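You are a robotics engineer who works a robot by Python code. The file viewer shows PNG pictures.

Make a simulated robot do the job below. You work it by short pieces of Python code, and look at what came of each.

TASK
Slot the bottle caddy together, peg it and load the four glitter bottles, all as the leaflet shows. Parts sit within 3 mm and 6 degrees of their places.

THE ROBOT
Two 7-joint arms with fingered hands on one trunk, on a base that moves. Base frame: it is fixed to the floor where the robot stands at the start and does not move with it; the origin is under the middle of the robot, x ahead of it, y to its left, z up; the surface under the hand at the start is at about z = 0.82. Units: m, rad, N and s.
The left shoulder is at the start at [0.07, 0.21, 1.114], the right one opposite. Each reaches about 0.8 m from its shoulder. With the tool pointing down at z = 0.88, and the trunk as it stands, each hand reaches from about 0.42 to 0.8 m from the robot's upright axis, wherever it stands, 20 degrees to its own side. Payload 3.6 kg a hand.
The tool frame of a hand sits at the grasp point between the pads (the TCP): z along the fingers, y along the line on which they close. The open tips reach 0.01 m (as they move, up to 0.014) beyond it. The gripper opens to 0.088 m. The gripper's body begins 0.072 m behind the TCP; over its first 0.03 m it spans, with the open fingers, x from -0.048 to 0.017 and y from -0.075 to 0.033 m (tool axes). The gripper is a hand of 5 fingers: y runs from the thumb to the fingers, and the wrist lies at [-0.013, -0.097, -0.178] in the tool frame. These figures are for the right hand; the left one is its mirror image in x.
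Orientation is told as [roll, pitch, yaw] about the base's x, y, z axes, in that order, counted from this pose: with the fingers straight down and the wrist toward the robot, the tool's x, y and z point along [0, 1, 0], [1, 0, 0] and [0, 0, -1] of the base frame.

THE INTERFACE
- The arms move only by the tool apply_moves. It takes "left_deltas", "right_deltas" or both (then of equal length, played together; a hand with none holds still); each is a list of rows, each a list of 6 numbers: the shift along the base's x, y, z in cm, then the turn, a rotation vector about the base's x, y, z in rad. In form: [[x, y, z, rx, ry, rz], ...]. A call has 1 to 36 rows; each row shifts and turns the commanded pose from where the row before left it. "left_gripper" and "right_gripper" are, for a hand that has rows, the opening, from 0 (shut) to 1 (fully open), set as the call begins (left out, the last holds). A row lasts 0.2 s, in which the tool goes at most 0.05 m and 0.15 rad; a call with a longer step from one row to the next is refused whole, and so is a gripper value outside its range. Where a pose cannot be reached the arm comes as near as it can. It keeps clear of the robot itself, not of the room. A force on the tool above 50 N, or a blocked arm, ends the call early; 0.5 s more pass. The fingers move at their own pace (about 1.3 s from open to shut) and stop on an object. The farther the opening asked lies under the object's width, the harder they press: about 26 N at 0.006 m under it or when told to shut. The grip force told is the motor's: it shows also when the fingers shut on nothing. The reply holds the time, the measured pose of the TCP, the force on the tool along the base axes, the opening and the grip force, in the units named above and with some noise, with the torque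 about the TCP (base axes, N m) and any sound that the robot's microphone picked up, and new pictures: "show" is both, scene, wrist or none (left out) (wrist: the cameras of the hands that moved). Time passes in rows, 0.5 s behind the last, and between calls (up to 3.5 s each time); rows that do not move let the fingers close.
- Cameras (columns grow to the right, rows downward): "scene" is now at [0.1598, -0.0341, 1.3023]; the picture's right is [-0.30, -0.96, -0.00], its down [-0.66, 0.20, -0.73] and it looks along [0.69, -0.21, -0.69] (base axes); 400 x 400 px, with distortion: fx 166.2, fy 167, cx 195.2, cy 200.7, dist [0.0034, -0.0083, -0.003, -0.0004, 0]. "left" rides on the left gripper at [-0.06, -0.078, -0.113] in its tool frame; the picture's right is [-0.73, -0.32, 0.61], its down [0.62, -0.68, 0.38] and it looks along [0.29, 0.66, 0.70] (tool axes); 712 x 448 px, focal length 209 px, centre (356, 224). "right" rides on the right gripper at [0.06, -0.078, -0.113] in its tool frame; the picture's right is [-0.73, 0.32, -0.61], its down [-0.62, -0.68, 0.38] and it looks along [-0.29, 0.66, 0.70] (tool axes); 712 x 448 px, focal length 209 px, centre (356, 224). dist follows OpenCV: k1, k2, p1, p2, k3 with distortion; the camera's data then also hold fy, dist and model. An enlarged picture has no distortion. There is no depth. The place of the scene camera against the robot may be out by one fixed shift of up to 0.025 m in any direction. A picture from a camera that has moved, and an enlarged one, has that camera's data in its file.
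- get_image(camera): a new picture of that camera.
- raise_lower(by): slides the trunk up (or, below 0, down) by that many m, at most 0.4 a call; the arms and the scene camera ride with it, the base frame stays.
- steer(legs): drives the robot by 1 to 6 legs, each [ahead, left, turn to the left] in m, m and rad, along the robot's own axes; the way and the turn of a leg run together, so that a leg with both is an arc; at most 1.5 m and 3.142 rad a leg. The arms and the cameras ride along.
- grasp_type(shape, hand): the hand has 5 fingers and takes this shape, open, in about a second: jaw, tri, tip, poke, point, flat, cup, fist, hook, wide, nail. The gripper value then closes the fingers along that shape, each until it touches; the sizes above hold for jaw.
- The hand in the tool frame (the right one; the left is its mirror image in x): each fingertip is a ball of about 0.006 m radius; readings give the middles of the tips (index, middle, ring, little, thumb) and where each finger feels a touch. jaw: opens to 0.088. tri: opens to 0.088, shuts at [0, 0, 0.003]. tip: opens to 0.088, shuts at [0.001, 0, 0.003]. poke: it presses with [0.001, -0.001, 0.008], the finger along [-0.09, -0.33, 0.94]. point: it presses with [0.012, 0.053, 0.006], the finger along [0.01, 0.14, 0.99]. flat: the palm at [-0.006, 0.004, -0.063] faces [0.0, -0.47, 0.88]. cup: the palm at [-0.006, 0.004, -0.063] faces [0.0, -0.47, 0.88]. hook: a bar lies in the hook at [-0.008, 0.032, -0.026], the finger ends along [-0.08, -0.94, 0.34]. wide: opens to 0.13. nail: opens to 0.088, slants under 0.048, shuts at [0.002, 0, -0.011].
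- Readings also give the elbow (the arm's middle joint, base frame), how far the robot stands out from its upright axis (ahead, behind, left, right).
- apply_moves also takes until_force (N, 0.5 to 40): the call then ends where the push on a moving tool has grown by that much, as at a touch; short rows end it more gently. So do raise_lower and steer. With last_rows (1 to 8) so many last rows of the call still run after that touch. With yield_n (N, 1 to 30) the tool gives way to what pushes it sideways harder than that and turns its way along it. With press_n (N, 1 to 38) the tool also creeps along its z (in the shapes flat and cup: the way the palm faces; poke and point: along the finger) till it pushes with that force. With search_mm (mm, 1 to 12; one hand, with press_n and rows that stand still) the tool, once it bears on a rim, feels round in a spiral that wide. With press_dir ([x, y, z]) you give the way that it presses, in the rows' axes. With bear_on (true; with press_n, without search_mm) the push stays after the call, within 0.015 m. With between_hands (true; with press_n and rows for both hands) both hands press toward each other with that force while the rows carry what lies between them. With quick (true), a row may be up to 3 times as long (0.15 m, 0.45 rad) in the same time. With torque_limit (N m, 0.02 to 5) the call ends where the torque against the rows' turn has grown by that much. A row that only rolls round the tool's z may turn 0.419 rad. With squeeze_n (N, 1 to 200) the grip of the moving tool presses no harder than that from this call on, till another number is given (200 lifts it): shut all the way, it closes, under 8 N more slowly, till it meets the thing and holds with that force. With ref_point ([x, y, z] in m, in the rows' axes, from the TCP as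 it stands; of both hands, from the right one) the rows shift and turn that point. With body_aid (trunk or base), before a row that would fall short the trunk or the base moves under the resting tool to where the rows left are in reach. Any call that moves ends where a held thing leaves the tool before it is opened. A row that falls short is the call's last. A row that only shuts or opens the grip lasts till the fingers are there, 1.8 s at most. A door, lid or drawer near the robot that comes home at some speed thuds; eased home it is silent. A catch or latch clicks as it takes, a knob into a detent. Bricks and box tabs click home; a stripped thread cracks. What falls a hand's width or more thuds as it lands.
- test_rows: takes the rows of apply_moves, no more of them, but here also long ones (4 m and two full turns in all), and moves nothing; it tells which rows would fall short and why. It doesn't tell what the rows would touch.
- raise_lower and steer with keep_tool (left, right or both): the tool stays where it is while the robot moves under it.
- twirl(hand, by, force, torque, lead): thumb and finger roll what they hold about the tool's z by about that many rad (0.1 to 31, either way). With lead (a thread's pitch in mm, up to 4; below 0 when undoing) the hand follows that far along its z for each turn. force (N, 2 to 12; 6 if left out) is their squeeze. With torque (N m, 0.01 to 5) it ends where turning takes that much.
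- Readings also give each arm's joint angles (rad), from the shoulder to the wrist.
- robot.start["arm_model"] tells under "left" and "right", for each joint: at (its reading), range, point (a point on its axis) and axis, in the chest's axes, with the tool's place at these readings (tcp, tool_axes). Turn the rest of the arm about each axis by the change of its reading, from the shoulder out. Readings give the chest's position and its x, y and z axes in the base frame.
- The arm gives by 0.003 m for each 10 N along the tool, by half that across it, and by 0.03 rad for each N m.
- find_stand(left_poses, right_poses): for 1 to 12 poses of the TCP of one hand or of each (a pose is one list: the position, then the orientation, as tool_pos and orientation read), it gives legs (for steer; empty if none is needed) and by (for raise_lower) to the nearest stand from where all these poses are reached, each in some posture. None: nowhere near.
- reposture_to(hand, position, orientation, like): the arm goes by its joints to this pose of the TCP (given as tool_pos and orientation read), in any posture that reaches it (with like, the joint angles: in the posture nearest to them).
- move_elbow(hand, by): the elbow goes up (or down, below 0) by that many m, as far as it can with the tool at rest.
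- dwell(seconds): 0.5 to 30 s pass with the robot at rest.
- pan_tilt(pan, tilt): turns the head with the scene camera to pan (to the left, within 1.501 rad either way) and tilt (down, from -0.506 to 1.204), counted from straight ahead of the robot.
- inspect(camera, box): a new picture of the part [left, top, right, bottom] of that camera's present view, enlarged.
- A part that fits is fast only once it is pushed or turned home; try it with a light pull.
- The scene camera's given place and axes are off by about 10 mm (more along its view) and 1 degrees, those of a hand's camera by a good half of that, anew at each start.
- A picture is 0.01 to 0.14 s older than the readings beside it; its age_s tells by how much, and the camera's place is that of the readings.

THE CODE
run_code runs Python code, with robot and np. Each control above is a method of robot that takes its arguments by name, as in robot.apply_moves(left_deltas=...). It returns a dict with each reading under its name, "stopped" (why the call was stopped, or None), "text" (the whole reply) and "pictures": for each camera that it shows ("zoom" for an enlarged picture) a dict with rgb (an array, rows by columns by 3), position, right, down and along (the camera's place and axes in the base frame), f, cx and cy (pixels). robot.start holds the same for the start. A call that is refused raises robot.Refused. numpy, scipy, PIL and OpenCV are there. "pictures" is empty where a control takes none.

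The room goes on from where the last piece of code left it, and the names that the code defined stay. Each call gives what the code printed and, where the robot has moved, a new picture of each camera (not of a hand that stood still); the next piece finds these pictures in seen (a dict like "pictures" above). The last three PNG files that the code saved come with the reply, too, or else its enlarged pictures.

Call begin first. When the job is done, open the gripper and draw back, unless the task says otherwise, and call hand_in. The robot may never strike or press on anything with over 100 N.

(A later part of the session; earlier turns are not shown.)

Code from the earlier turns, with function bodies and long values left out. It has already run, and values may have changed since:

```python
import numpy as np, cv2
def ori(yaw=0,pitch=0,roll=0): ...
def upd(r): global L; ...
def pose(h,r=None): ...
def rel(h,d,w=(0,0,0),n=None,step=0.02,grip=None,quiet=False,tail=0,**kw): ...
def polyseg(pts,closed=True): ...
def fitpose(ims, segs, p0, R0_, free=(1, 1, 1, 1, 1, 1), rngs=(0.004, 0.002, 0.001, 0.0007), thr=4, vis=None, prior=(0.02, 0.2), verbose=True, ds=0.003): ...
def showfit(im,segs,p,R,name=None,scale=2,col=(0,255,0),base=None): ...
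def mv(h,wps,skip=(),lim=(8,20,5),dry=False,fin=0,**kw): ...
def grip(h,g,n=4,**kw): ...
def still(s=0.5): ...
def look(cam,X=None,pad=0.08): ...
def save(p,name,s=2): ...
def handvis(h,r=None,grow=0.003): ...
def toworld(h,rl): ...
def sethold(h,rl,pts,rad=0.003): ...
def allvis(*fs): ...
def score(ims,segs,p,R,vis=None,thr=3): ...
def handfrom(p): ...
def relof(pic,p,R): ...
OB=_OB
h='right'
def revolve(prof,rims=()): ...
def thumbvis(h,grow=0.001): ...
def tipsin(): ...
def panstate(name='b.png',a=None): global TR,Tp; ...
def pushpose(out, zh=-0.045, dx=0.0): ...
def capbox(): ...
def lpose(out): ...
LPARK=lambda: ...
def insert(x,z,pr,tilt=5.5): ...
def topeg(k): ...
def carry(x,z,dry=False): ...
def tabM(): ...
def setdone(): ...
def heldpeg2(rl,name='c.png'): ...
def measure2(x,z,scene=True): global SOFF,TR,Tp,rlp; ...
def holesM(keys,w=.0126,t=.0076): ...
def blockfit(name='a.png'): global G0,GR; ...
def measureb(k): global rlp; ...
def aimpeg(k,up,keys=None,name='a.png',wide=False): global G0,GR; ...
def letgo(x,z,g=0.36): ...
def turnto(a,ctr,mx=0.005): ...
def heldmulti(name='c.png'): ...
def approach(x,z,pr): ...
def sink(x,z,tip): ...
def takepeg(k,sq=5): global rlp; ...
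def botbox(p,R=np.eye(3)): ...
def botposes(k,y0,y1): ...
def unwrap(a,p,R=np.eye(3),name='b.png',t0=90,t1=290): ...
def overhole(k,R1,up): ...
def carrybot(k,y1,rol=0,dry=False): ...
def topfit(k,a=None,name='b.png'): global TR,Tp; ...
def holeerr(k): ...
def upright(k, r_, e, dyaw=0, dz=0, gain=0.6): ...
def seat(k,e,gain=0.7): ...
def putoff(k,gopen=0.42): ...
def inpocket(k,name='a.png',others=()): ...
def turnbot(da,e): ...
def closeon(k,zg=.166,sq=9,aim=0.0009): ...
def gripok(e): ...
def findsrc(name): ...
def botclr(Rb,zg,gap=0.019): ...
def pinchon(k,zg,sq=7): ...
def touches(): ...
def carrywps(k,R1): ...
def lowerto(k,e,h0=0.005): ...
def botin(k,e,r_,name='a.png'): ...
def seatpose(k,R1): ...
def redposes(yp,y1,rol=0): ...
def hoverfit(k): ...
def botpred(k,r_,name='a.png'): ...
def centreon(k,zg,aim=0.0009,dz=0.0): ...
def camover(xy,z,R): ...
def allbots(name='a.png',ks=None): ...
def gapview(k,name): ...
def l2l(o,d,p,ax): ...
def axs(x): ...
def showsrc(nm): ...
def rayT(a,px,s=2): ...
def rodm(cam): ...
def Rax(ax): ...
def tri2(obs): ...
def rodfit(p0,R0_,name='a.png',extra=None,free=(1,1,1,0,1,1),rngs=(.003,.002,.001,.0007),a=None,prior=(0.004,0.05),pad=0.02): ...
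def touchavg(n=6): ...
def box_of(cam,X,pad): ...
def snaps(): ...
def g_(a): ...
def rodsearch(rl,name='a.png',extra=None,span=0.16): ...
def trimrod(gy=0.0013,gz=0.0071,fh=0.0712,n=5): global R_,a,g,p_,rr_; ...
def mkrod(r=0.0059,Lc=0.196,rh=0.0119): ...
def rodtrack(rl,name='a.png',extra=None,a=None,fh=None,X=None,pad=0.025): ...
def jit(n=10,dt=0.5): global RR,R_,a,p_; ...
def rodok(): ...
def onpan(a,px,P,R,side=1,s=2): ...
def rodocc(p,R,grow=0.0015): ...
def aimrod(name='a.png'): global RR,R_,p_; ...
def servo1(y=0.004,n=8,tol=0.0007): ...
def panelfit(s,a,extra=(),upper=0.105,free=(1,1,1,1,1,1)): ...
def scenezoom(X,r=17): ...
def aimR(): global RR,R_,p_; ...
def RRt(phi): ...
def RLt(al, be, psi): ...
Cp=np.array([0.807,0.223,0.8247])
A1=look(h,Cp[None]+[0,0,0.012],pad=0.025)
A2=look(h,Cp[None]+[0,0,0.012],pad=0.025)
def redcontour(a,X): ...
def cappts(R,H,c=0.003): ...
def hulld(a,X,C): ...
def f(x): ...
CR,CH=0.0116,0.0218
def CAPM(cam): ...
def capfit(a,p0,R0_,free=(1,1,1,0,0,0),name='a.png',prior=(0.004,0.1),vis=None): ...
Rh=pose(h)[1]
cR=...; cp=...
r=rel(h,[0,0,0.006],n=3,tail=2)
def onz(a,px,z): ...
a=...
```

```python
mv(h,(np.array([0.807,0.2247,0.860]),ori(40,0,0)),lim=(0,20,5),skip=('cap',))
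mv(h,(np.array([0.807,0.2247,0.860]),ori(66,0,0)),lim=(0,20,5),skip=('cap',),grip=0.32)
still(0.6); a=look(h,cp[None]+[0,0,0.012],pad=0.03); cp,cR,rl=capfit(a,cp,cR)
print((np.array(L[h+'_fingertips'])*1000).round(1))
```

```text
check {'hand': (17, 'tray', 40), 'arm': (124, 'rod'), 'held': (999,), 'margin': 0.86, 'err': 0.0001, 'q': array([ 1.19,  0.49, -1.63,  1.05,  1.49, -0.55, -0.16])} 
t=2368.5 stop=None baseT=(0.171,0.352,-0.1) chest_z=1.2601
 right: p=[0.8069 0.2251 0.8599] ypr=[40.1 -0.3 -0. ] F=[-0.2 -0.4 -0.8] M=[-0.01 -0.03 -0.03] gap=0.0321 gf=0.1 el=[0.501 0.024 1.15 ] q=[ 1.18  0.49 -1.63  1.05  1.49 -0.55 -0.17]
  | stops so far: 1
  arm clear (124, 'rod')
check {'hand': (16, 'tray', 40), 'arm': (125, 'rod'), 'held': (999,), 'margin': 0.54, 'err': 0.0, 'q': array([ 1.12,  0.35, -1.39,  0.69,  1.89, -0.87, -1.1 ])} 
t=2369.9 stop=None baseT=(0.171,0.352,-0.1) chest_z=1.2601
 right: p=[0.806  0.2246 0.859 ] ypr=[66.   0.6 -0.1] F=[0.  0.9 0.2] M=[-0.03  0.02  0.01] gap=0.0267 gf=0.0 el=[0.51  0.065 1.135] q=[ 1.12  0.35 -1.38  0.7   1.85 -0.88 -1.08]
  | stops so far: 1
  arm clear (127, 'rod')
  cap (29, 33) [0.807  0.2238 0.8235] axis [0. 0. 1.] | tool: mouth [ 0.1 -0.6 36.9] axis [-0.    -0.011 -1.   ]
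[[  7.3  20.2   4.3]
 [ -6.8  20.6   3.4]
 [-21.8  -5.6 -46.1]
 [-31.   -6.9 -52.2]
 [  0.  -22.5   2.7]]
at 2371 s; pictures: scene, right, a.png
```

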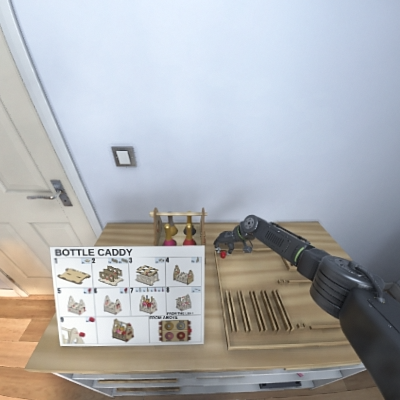

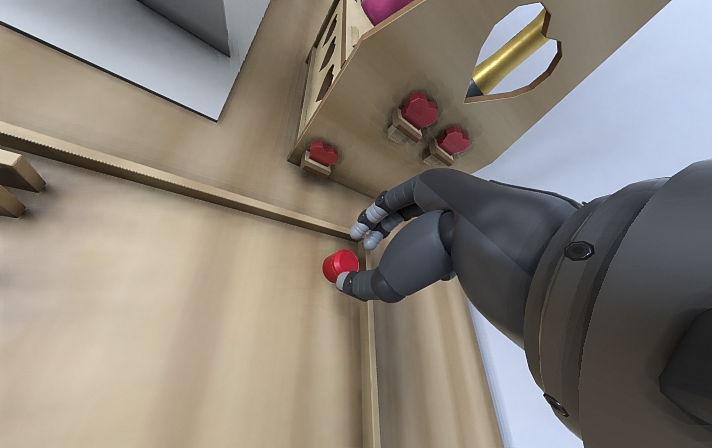

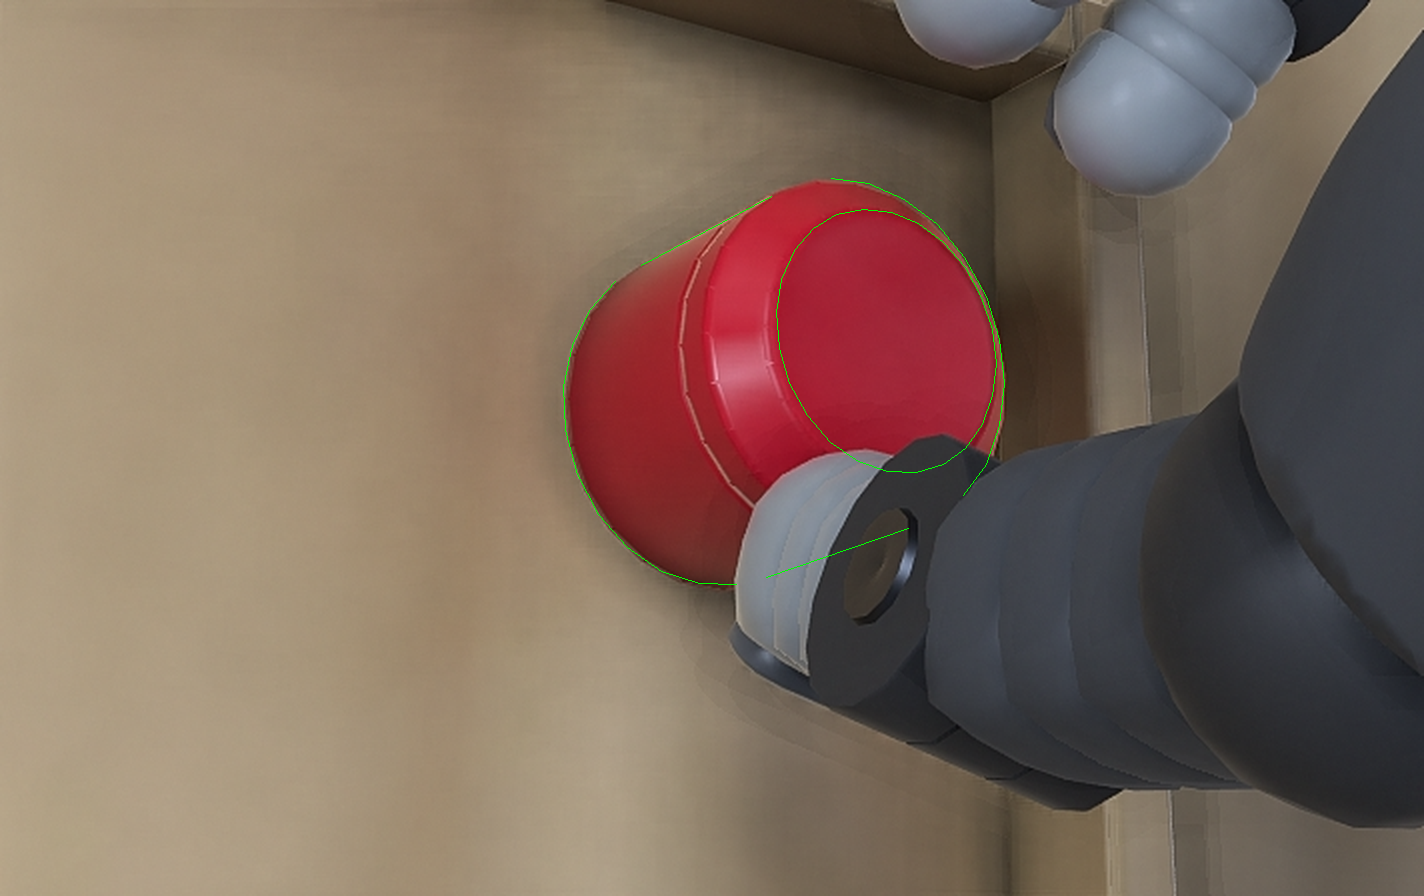

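```python
Rh=pose(h)[1]
r=rel(h,Rh@[0.0002,-0.0012,0.0198],n=10,tail=3,until_force=1.5)
a=look(h,cp[None]+[0,0,0.012],pad=0.03); cp,cR,rl=capfit(a,cp,cR,name='b.png'); print(touches())
if not r['stopped']:
    r=grip(h,0.0,n=8,squeeze_n=3)
    touchavg(4)
    a=look(h,cp[None]+[0,0,0.012],pad=0.03); cp,cR,rl=capfit(a,cp,cR)
```

```text
t=2373.3 stop=None baseT=(0.171,0.352,-0.1) chest_z=1.2601
 right: p=[0.8063 0.2233 0.84  ] ypr=[65.9  0.6  0. ] F=[ 1.1 -0.7 -0.4] M=[-0.    0.03 -0.02] gap=0.0267 gf=0.0 el=[0.511 0.078 1.126] q=[ 1.09  0.3  -1.35  0.59  1.87 -0.88 -1.17]
  | left_mean force: [0.15, 0.15, 0.12]
  | right_mean force: [0.19, -0.12, 0.11]
  | stops so far: 1
  cap (19, 24) [0.8074 0.2247 0.8202] axis [0. 0. 1.] | tool: mouth [-0.1  2.  19.3] axis [-0.    -0.012 -1.   ]
[None, None, None, None, None]
t=2375.5 stop=None baseT=(0.171,0.352,-0.1) chest_z=1.2601
 right: p=[0.8064 0.2232 0.8401] ypr=[65.9  0.6  0. ] F=[0.2 0.2 0.2] M=[-0.02  0.01  0.01] gap=0.0141 gf=2.8 el=[0.511 0.078 1.126] q=[ 1.09  0.3  -1.35  0.59  1.87 -0.88 -1.17]
  | left_mean force: [-0.09, 0.07, 0.18]
  | right_mean force: [-0.06, 0.02, -0.09]
  | right_touch: [[0.0058, 0.0103, 0.0035], [-0.0046, 0.0111, 0.0045], -, -, [-0.0018, -0.0108, 0.003]]
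  | stops so far: 1
  finger 0 touch [ 6.  10.   3.8] tip [ 7.8 13.7  4.3]
  finger 1 touch [-5.  10.9  3.7] tip [-7.2 14.7  3.4]
  finger 4 touch [ -1.3 -11.1   3. ] tip [  0.2 -16.    2.7]
  F [ 0.02 -0.06 -0.02] gap 0.0142 gf 3.2
  cap (10, 12) [0.8093 0.2259 0.8178] axis [0. 0. 1.] | tool: mouth [-1.3  3.9 21.8] axis [-0.    -0.012 -1.   ]
at 2378 s; pictures: scene, right, b.png, a.png
```

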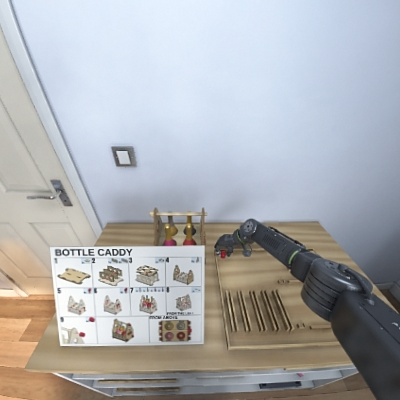

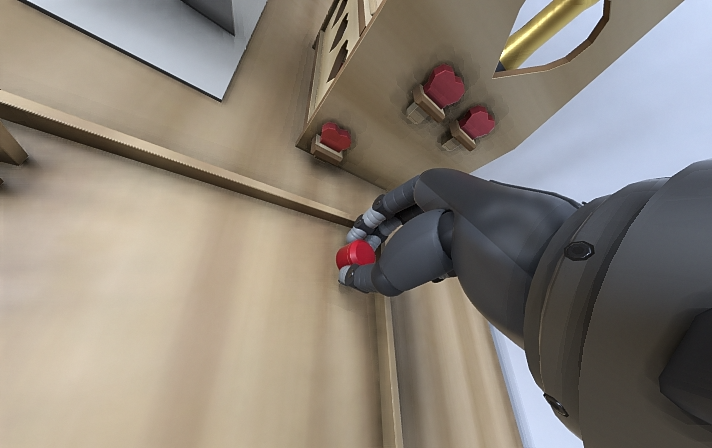

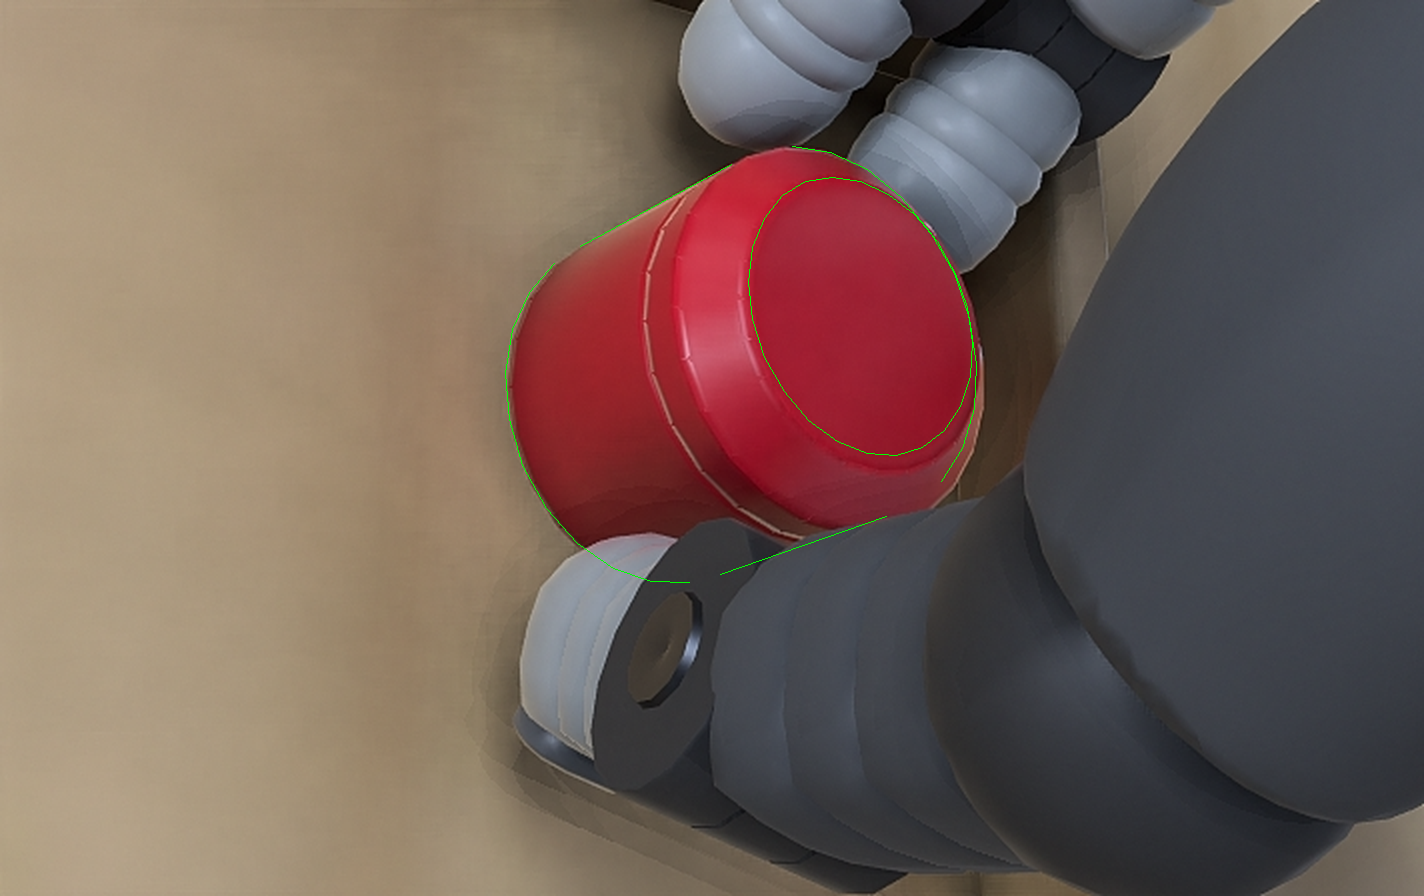

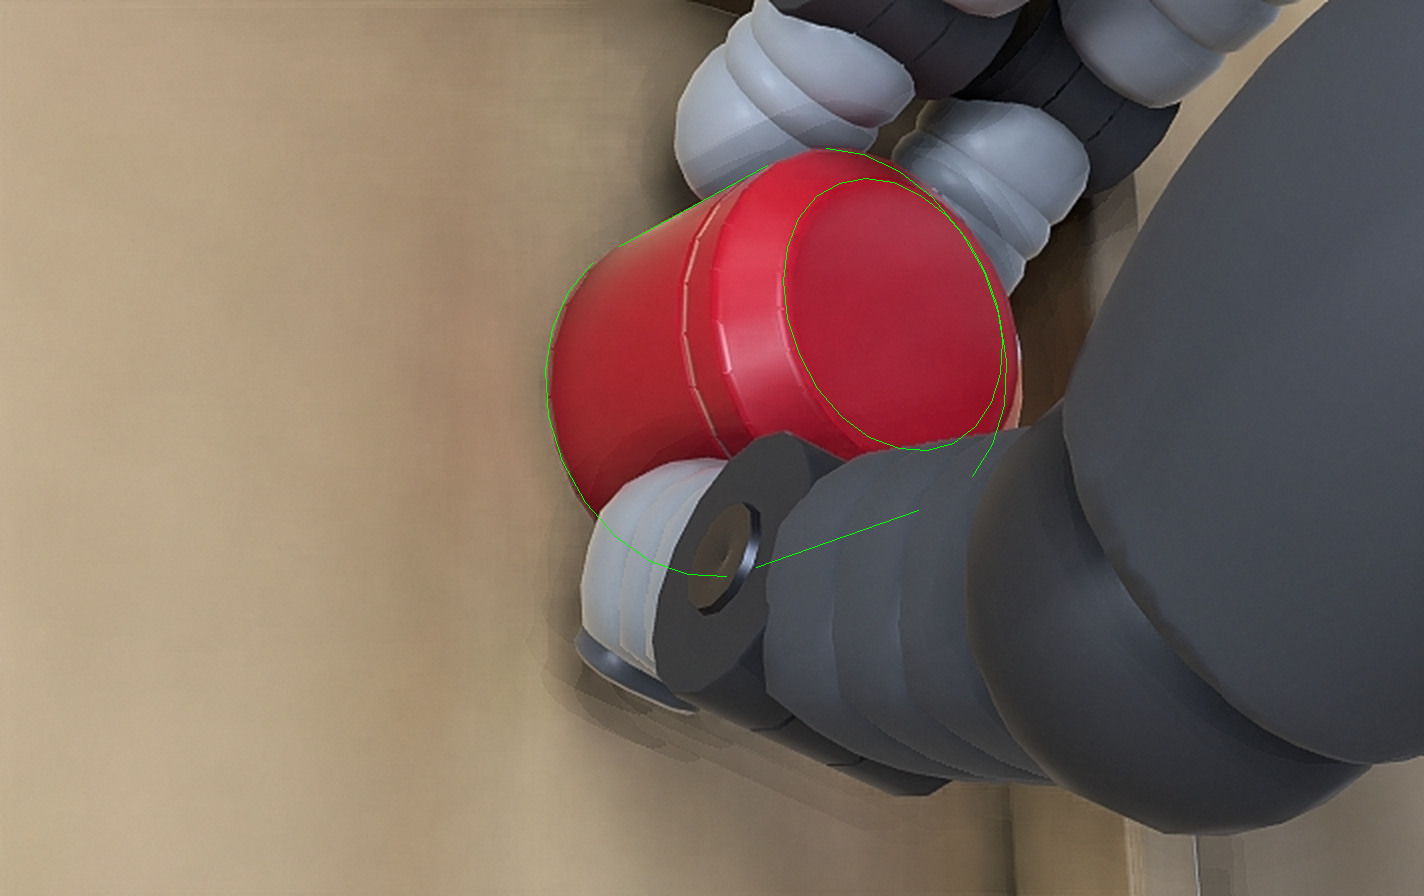

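```python
def capvis(a):
    hp_,hR_=handfrom(a)
    def f(pc,X):
        Y=(X-hp_)@hR_; c=np.array([0.06,-0.078,-0.113]); n=np.cross([0,0,1.],-c); n/=np.linalg.norm(n)   # across the view; thumb side negative
        if n[1]<0: n=-n
        return Y@n>-0.003
    return f
def captrack(name='a.png',free=(1,1,1,1,1,0),prior=(0.002,0.06)):
    global CRL
    pw,Rw=toworld(h,CRL); a=look(h,(pw+Rw[:,2]*0.011)[None],pad=0.022); hp_,hR_=handfrom(a)
    p,R,rl=capfit(a,hp_+hR_@CRL[0],hR_@CRL[1],free=(1,1,1,1,1,1),vis=capvis(a),name=name,prior=prior); CRL=rl; return a
CRL=(np.array([-0.0003,0.0008,0.017]),np.diag([1.,-1,-1]))
captrack('b.png')
r=grip(h,0.0,n=3,squeeze_n=8,quiet=True); touchavg(2)
r=rel(h,[-0.001,-0.0005,0.005],n=4,tail=2); touchavg(4)
captrack()
```

```text
cap (28, 32) [0.807  0.2242 0.8222] axis [-0.038 -0.04   0.998] | tool: mouth [ 0.2  1.4 17.4] axis [ 0.018 -0.064 -0.998]
  finger 0 touch [7.  9.2 4.4] tip [ 8.1 12.9  3.9]
  finger 1 touch [-7.  10.8  3.6] tip [-7.7 14.8  3.4]
  finger 4 touch [ -1.4 -10.8   3.2] tip [ -0.5 -15.5   3.6]
  F [-0.08 -0.07 -0.2 ] gap 0.0131 gf 8.0
t=2380.6 stop=None baseT=(0.171,0.352,-0.1) chest_z=1.2601
 right: p=[0.8058 0.2218 0.8436] ypr=[65.9  0.6  0. ] F=[ 0.1 -0.1  0. ] M=[-0.01  0.01  0.  ] gap=0.0131 gf=7.5 el=[0.51  0.072 1.125] q=[ 1.1   0.32 -1.36  0.63  1.86 -0.88 -1.14]
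  | left_mean force: [-0.23, 0.06, 0.01]
  | right_mean force: [-0.36, 0.06, 0.01]
  | right_touch: [[0.0074, 0.0085, 0.0041], [-0.0073, 0.011, 0.0035], -, -, [-0.0012, -0.0111, 0.0024]]
  | stops so far: 1
  finger 0 touch [6.5 9.3 3.8] tip [ 8.1 12.9  3.9]
  finger 1 touch [-7.3 10.9  3.9] tip [-7.9 14.6  3.8]
  finger 4 touch [ -1.  -11.    2.8] tip [ -0.5 -15.5   3.6]
  F [0.07 0.02 0.04] gap 0.0127 gf 8.3
  cap (29, 32) [0.8078 0.2218 0.8273] axis [-0.056 -0.005  0.998] | tool: mouth [-0.8  1.1 17.3] axis [ 0.049 -0.04  -0.998]
at 2383 s; pictures: scene, right, b.png, a.png
```

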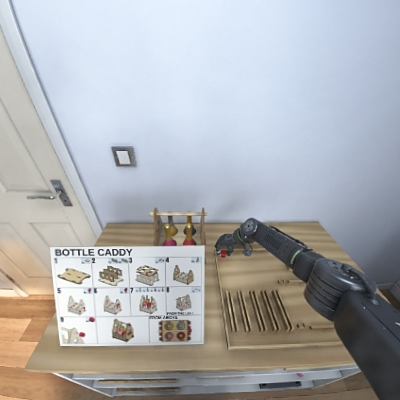

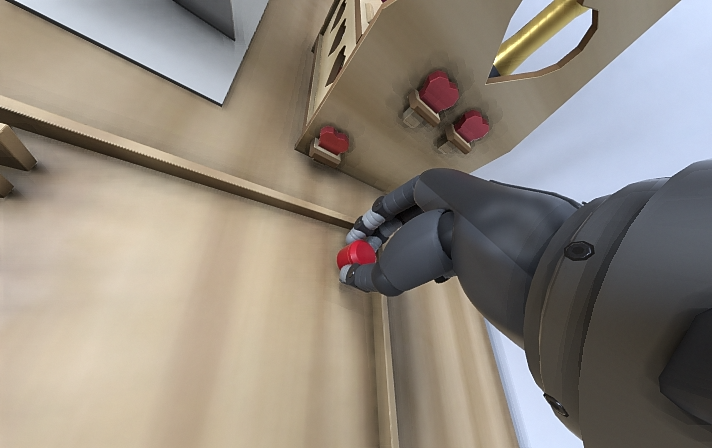

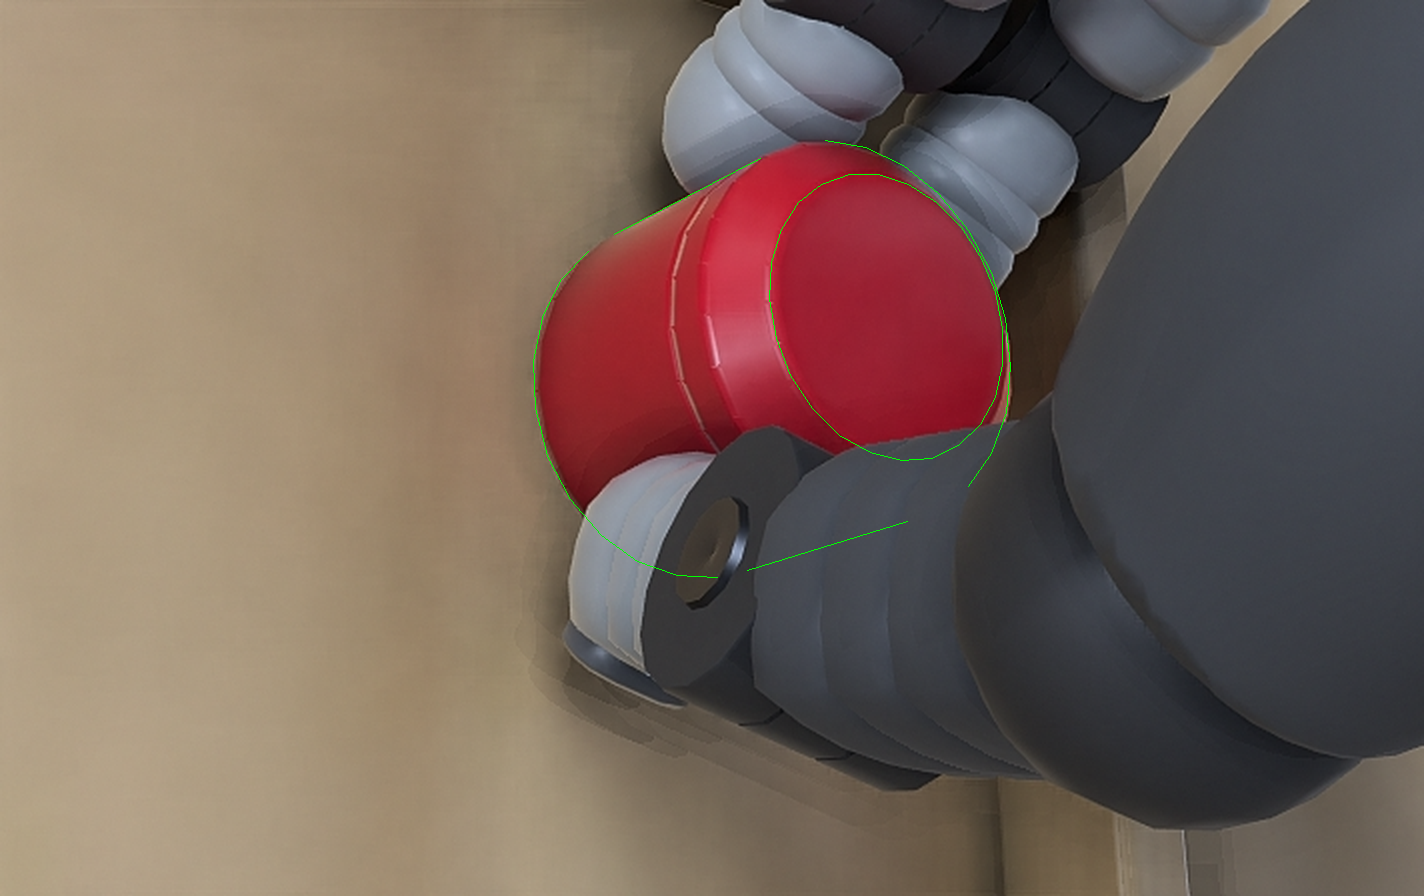

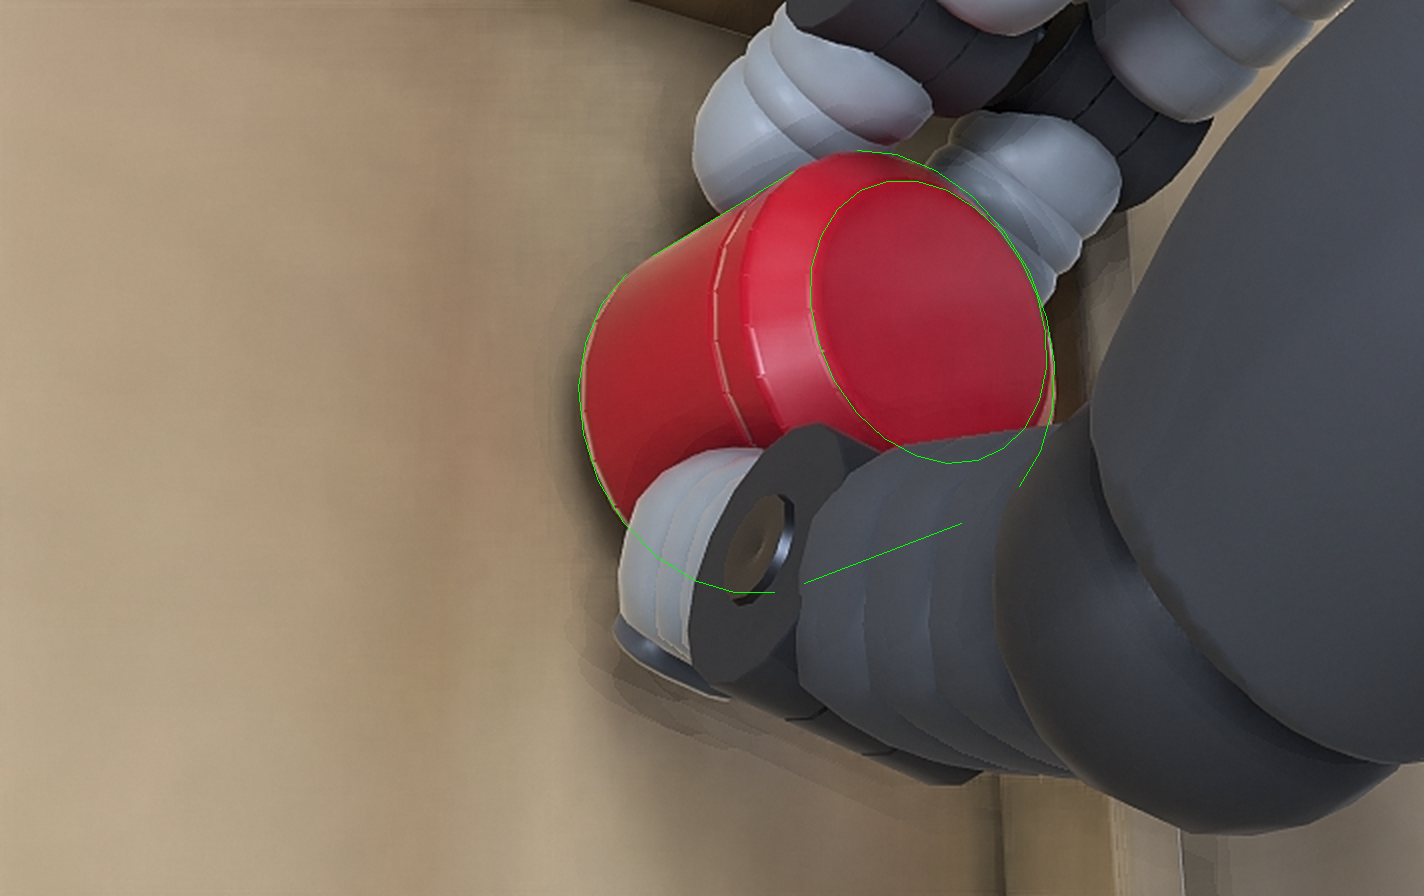

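```python
r=rel(h,[-0.012,-0.012,0.018],n=8,tail=2,until_force=2)
OB.pop('cap',None); sethold(h,CRL,cappts(CR,CH)[::6],0.001)
upd(robot.grasp_type(shape='poke',hand='left'))
print((np.array(L['left_fingertips'])*1000).round(1), L['left_shape'])
RB=RLt(0,30,50); print('finger dir',RB@[0.09,-0.33,0.94])
print(pose('left'))
for wps in ([(np.array([0.76,0.62,1.25]),RLt(15,40,40)),(np.array([0.8295,0.56,1.075]),RB),(np.array([0.8295,0.532,1.05]),RB)],):
    for k in(1,2,3): mv('left',wps[:k],dry=True)
touchavg(2); captrack(None)
```

```text
t=2384.8 stop=None baseT=(0.171,0.352,-0.1) chest_z=1.2577
 right: p=[0.7929 0.2107 0.8623] ypr=[65.9  0.6  0. ] F=[-1.  -0.3  0.6] M=[ 0.04 -0.01  0.03] gap=0.0131 gf=7.7 el=[0.503 0.03  1.138] q=[ 1.12  0.45 -1.42  0.86  1.85 -0.85 -1.02]
  | left_mean force: [0.17, 0.2, -0.12]
  | right_mean force: [0.38, 0.47, -0.09]
  | right_touch: [[0.0047, 0.0102, 0.004], [-0.0056, 0.0106, 0.0045], -, -, [-0.001, -0.0111, 0.0032]]
  | stops so far: 1
[[ -1.3   5.6   4.3]
 [  7.1  -1.3 -37.1]
 [ 21.4  -6.  -42.1]
 [ 31.3  -7.1 -46.1]
 [ -9.    0.9 -32.8]] poke
finger dir [-0.2811 -0.9115 -0.3012]
(array([0.6656, 0.7516, 1.4923]), array([[-0.1984,  0.641 ,  0.7415],
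       [ 0.9653, -0.0032,  0.2611],
       [ 0.1697,  0.7675, -0.6181]]))
check {'hand': (167, 'leaf', 41), 'arm': (262, 'leaf'), 'held': (999,), 'margin': 0.03, 'err': 0.0002, 'q': array([ 2.03,  1.07, -1.74,  1.61,  1.71, -1.19,  1.73])} 
check {'hand': (31, 'head', 42), 'arm': (106, 'leaf'), 'held': (999,), 'margin': 0.03, 'err': 0.0002, 'q': array([ 1.57,  0.79, -1.71,  1.18,  2.  , -0.9 ,  1.32])} 
check {'hand': (-2, 'head', 42), 'arm': (87, 'leaf'), 'held': (999,), 'margin': 0.03, 'err': 0.0002, 'q': array([ 1.54,  0.75, -1.73,  1.2 ,  1.96, -0.82,  1.37])} 
  finger 0 touch [5.4 9.7 4. ] tip [ 6.5 12.2  3.4]
  finger 1 touch [-4.7 10.8  3.9] tip [-6.5 14.8  4.8]
  finger 4 touch [ -1.5 -11.2   2.8] tip [ -0.5 -15.5   3.6]
  F [-0.14 -0.14 -0.18] gap 0.0131 gf 8.2
  cap (28, 32) [0.7954 0.212  0.8444] axis [-0.037 -0.026  0.999] | tool: mouth [-0.8  1.9 18.1] axis [ 0.023 -0.051 -0.998]
at 2387 s; pictures: scene, right, left, 3802_zoom.png
```

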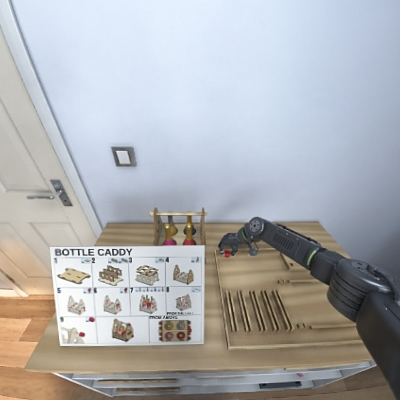

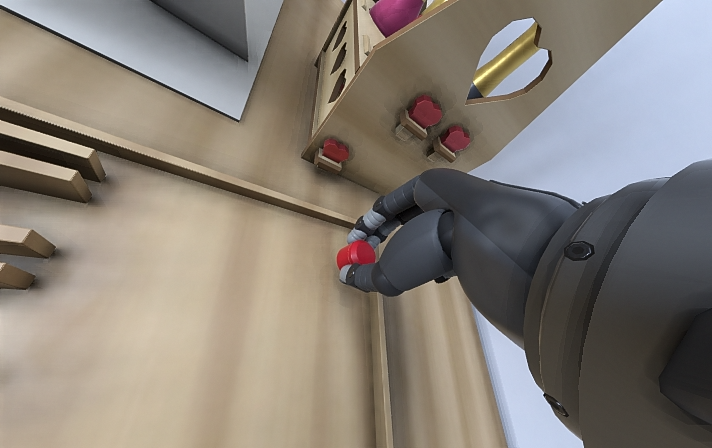

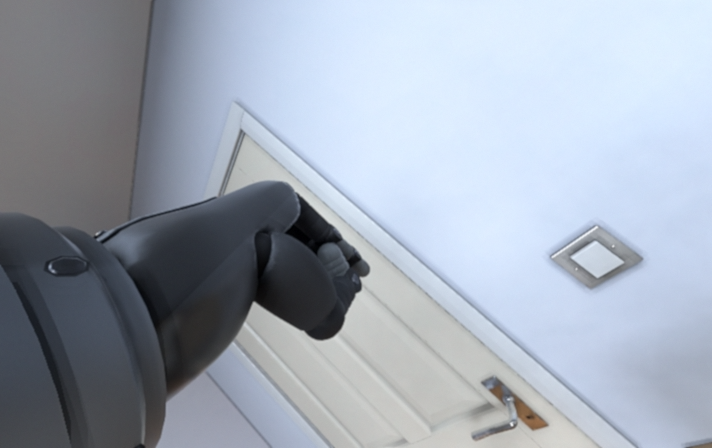

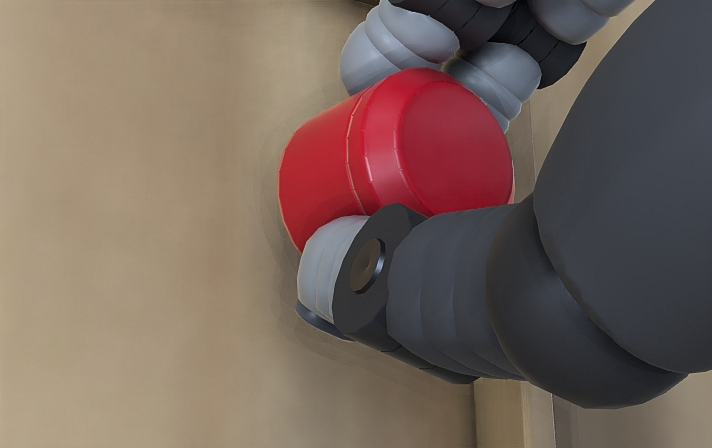

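```python
RB=RLt(14,30,50); print('finger dir',RB@[0.09,-0.33,0.94])
mv('left',[(np.array([0.76,0.62,1.25]),RLt(15,40,40))],grip=0.0)
print((np.array(L['left_fingertips'])*1000).round(1))
mv('left',[(np.array([0.827,0.562,1.058]),RB)])
touchavg(1); captrack(None)
a=look('left',np.array([[0.8295,0.52,1.046],[0.83,0.56,1.05]]),pad=0.03); save(a,'a.png')
save(scenezoom(np.array([0.83,0.53,1.05]),r=22),'b.png')
```

```text
finger dir [-0.0522 -0.9525 -0.3012]
check {'hand': (167, 'leaf', 41), 'arm': (262, 'leaf'), 'held': (999,), 'margin': 0.03, 'err': 0.0002, 'q': array([ 2.03,  1.07, -1.74,  1.61,  1.71, -1.19,  1.73])} 
t=2391.6 stop=None baseT=(0.171,0.352,-0.1) chest_z=1.2593
 left: p=[0.7606 0.62   1.247 ] ypr=[ 43.4  29.3 -42.5] F=[-0.  -0.2 -0.1] M=[-0.02 -0.02  0.  ] gap=0.0 gf=0.1 el=[0.387 0.817 1.348] q=[ 2.17  1.06 -1.92  1.61  1.78 -1.11  1.72]
  | right_touch: [[0.0058, 0.0104, 0.004], [-0.0059, 0.0107, 0.0037], -, -, [-0.001, -0.0106, 0.0033]]
  | stops so far: 1
  arm clear (267, 'leaf')
[[ -1.7   0.2   2.6]
 [  8.7  -3.1 -40.3]
 [ 20.8  -5.6 -45.7]
 [ 30.7  -6.7 -52.1]
 [ -5.8  -2.9 -34.2]]
check {'hand': (27, 'head', 42), 'arm': (97, 'leaf'), 'held': (999,), 'margin': 0.33, 'err': 0.0002, 'q': array([ 1.71,  0.84, -1.97,  1.38,  1.84, -0.66,  1.77])} 
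t=2393.5 stop=None baseT=(0.171,0.352,-0.1) chest_z=1.2568
 left: p=[0.8266 0.5623 1.0585] ypr=[ 44.5  41.8 -48. ] F=[-0.6  0.1 -0.2] M=[0.   0.02 0.01] gap=0.0 gf=0.0 el=[0.463 0.772 1.272] q=[ 1.7   0.85 -1.94  1.38  1.84 -0.68  1.76]
  | right_touch: [[0.007, 0.0095, 0.0045], [-0.0059, 0.0109, 0.0045], -, -, [-0.0011, -0.0105, 0.0021]]
  | stops so far: 1
  arm clear (96, 'leaf')
  finger 0 touch [ 6.3 10.5  3.7] tip [ 6.5 12.2  3.4]
  finger 1 touch [-5.3 10.3  4.2] tip [-6.5 14.8  4.8]
  finger 4 touch [ -0.6 -10.1   2.9] tip [ -0.5 -15.5   3.6]
  F [-0.05  0.11 -0.1 ] gap 0.013 gf 8.0
  cap (30, 32) [0.7959 0.2119 0.844 ] axis [-0.036 -0.024  0.999] | tool: mouth [-1.   2.2 18.4] axis [ 0.023 -0.047 -0.999]
at 2394 s; pictures: scene, left, a.png, b.png
```

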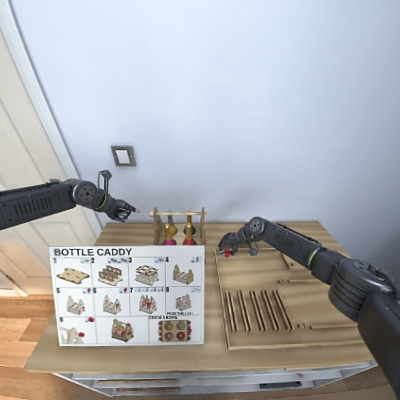

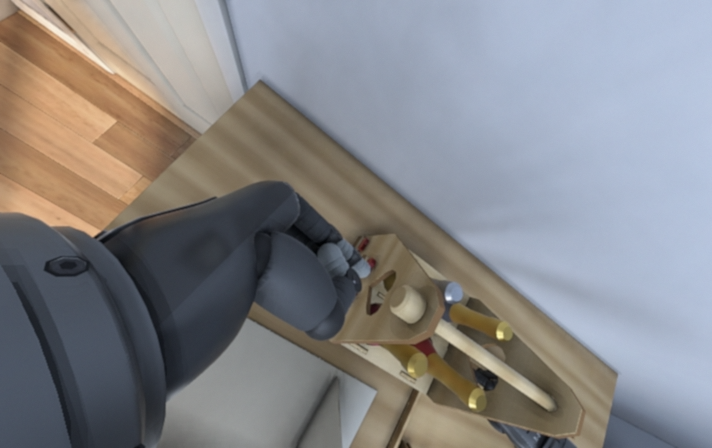

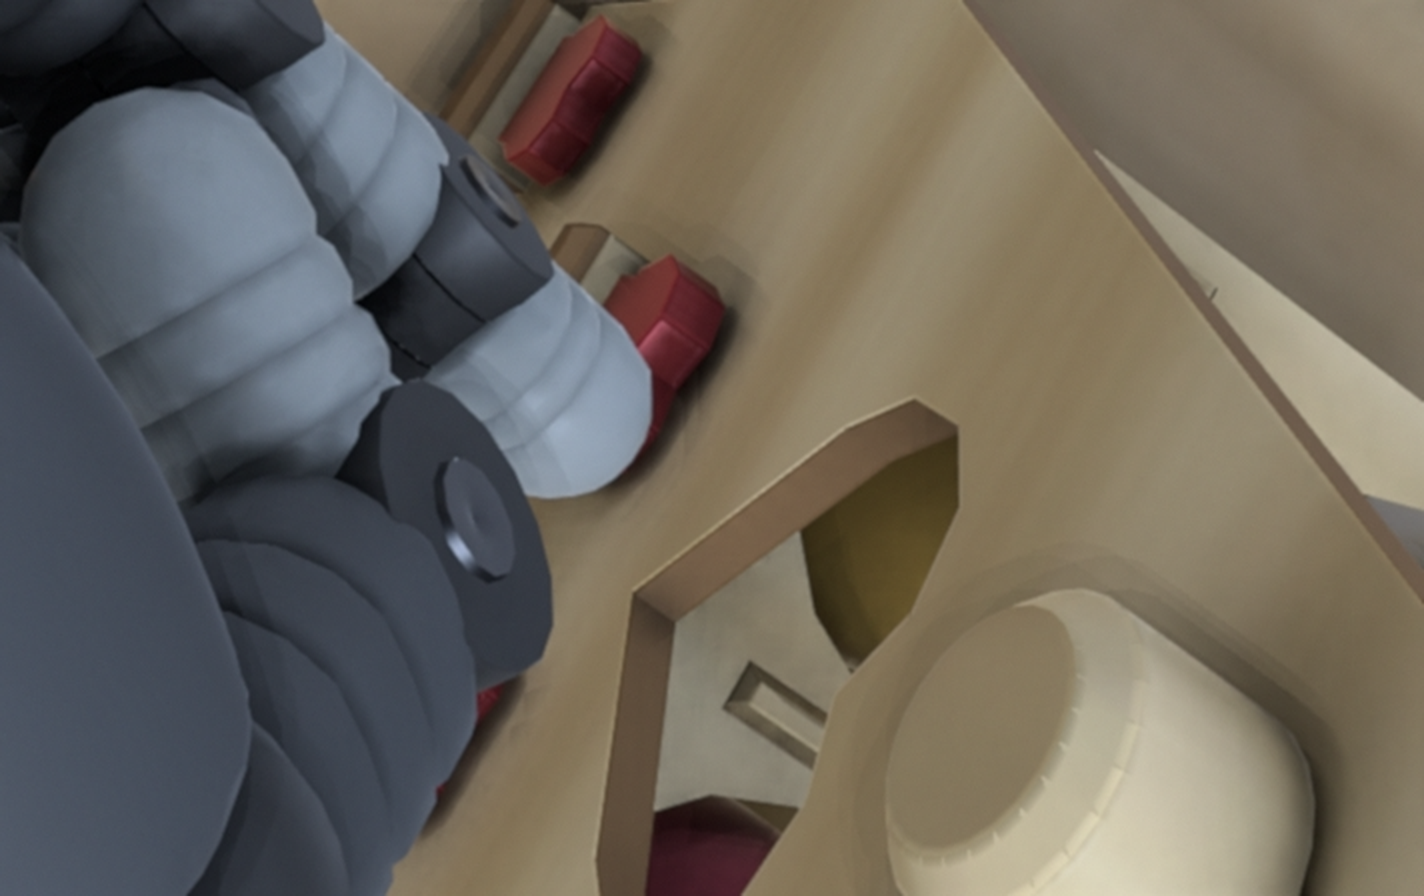

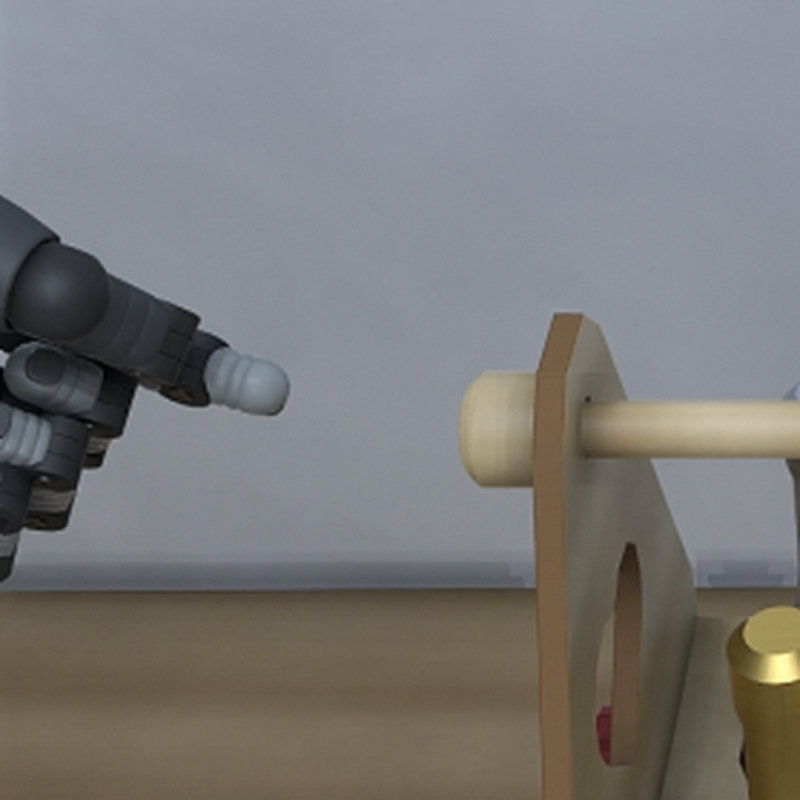

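```python
b=scenezoom(np.array([0.83,0.53,1.05]),r=22)
ft=tri2([(a,(562,410)),(b,(262,387))]); hd=tri2([(a,(985,727)),(b,(468,428))])
pl,Rl=pose('left'); print(ft.round(4),(pl+Rl@np.array(L['left_fingertips'][0])).round(4),hd.round(4),((hd-ft)*1000).round(1))
d=hd-ft+[0,0.006+0.009,0]
r=rel('left',d,n=8,tail=2,until_force=2)
a=look('left',np.array([[0.8295,0.52,1.046],[0.83,0.535,1.047]]),pad=0.025); save(a,'a.png')
b=scenezoom(np.array([0.83,0.53,1.05]),r=14); save(b,'b.png')
```

```text
[0.8282 0.5581 1.0566] [0.829  0.5598 1.0578] [0.8287 0.5182 1.0462] [  0.4 -39.9 -10.4]
t=2396.2 stop=None baseT=(0.171,0.352,-0.1) chest_z=1.2577
 left: p=[0.8283 0.5371 1.0487] ypr=[ 44.6  41.8 -47.9] F=[-0.5 -0.7  1.1] M=[-0.    0.03  0.03] gap=0.0 gf=0.0 el=[0.471 0.764 1.278] q=[ 1.71  0.79 -1.99  1.39  1.8  -0.63  1.84]
  | left_mean force: [0.01, -0.19, -0.18]
  | right_mean force: [0.12, 0.01, -0.09]
  | right_touch: [[0.0058, 0.0099, 0.0045], [-0.0057, 0.0113, 0.0043], -, -, [-0.0016, -0.0106, 0.0029]]
  | stops so far: 1
at 2396 s; pictures: scene, left, a.png, b.png
```

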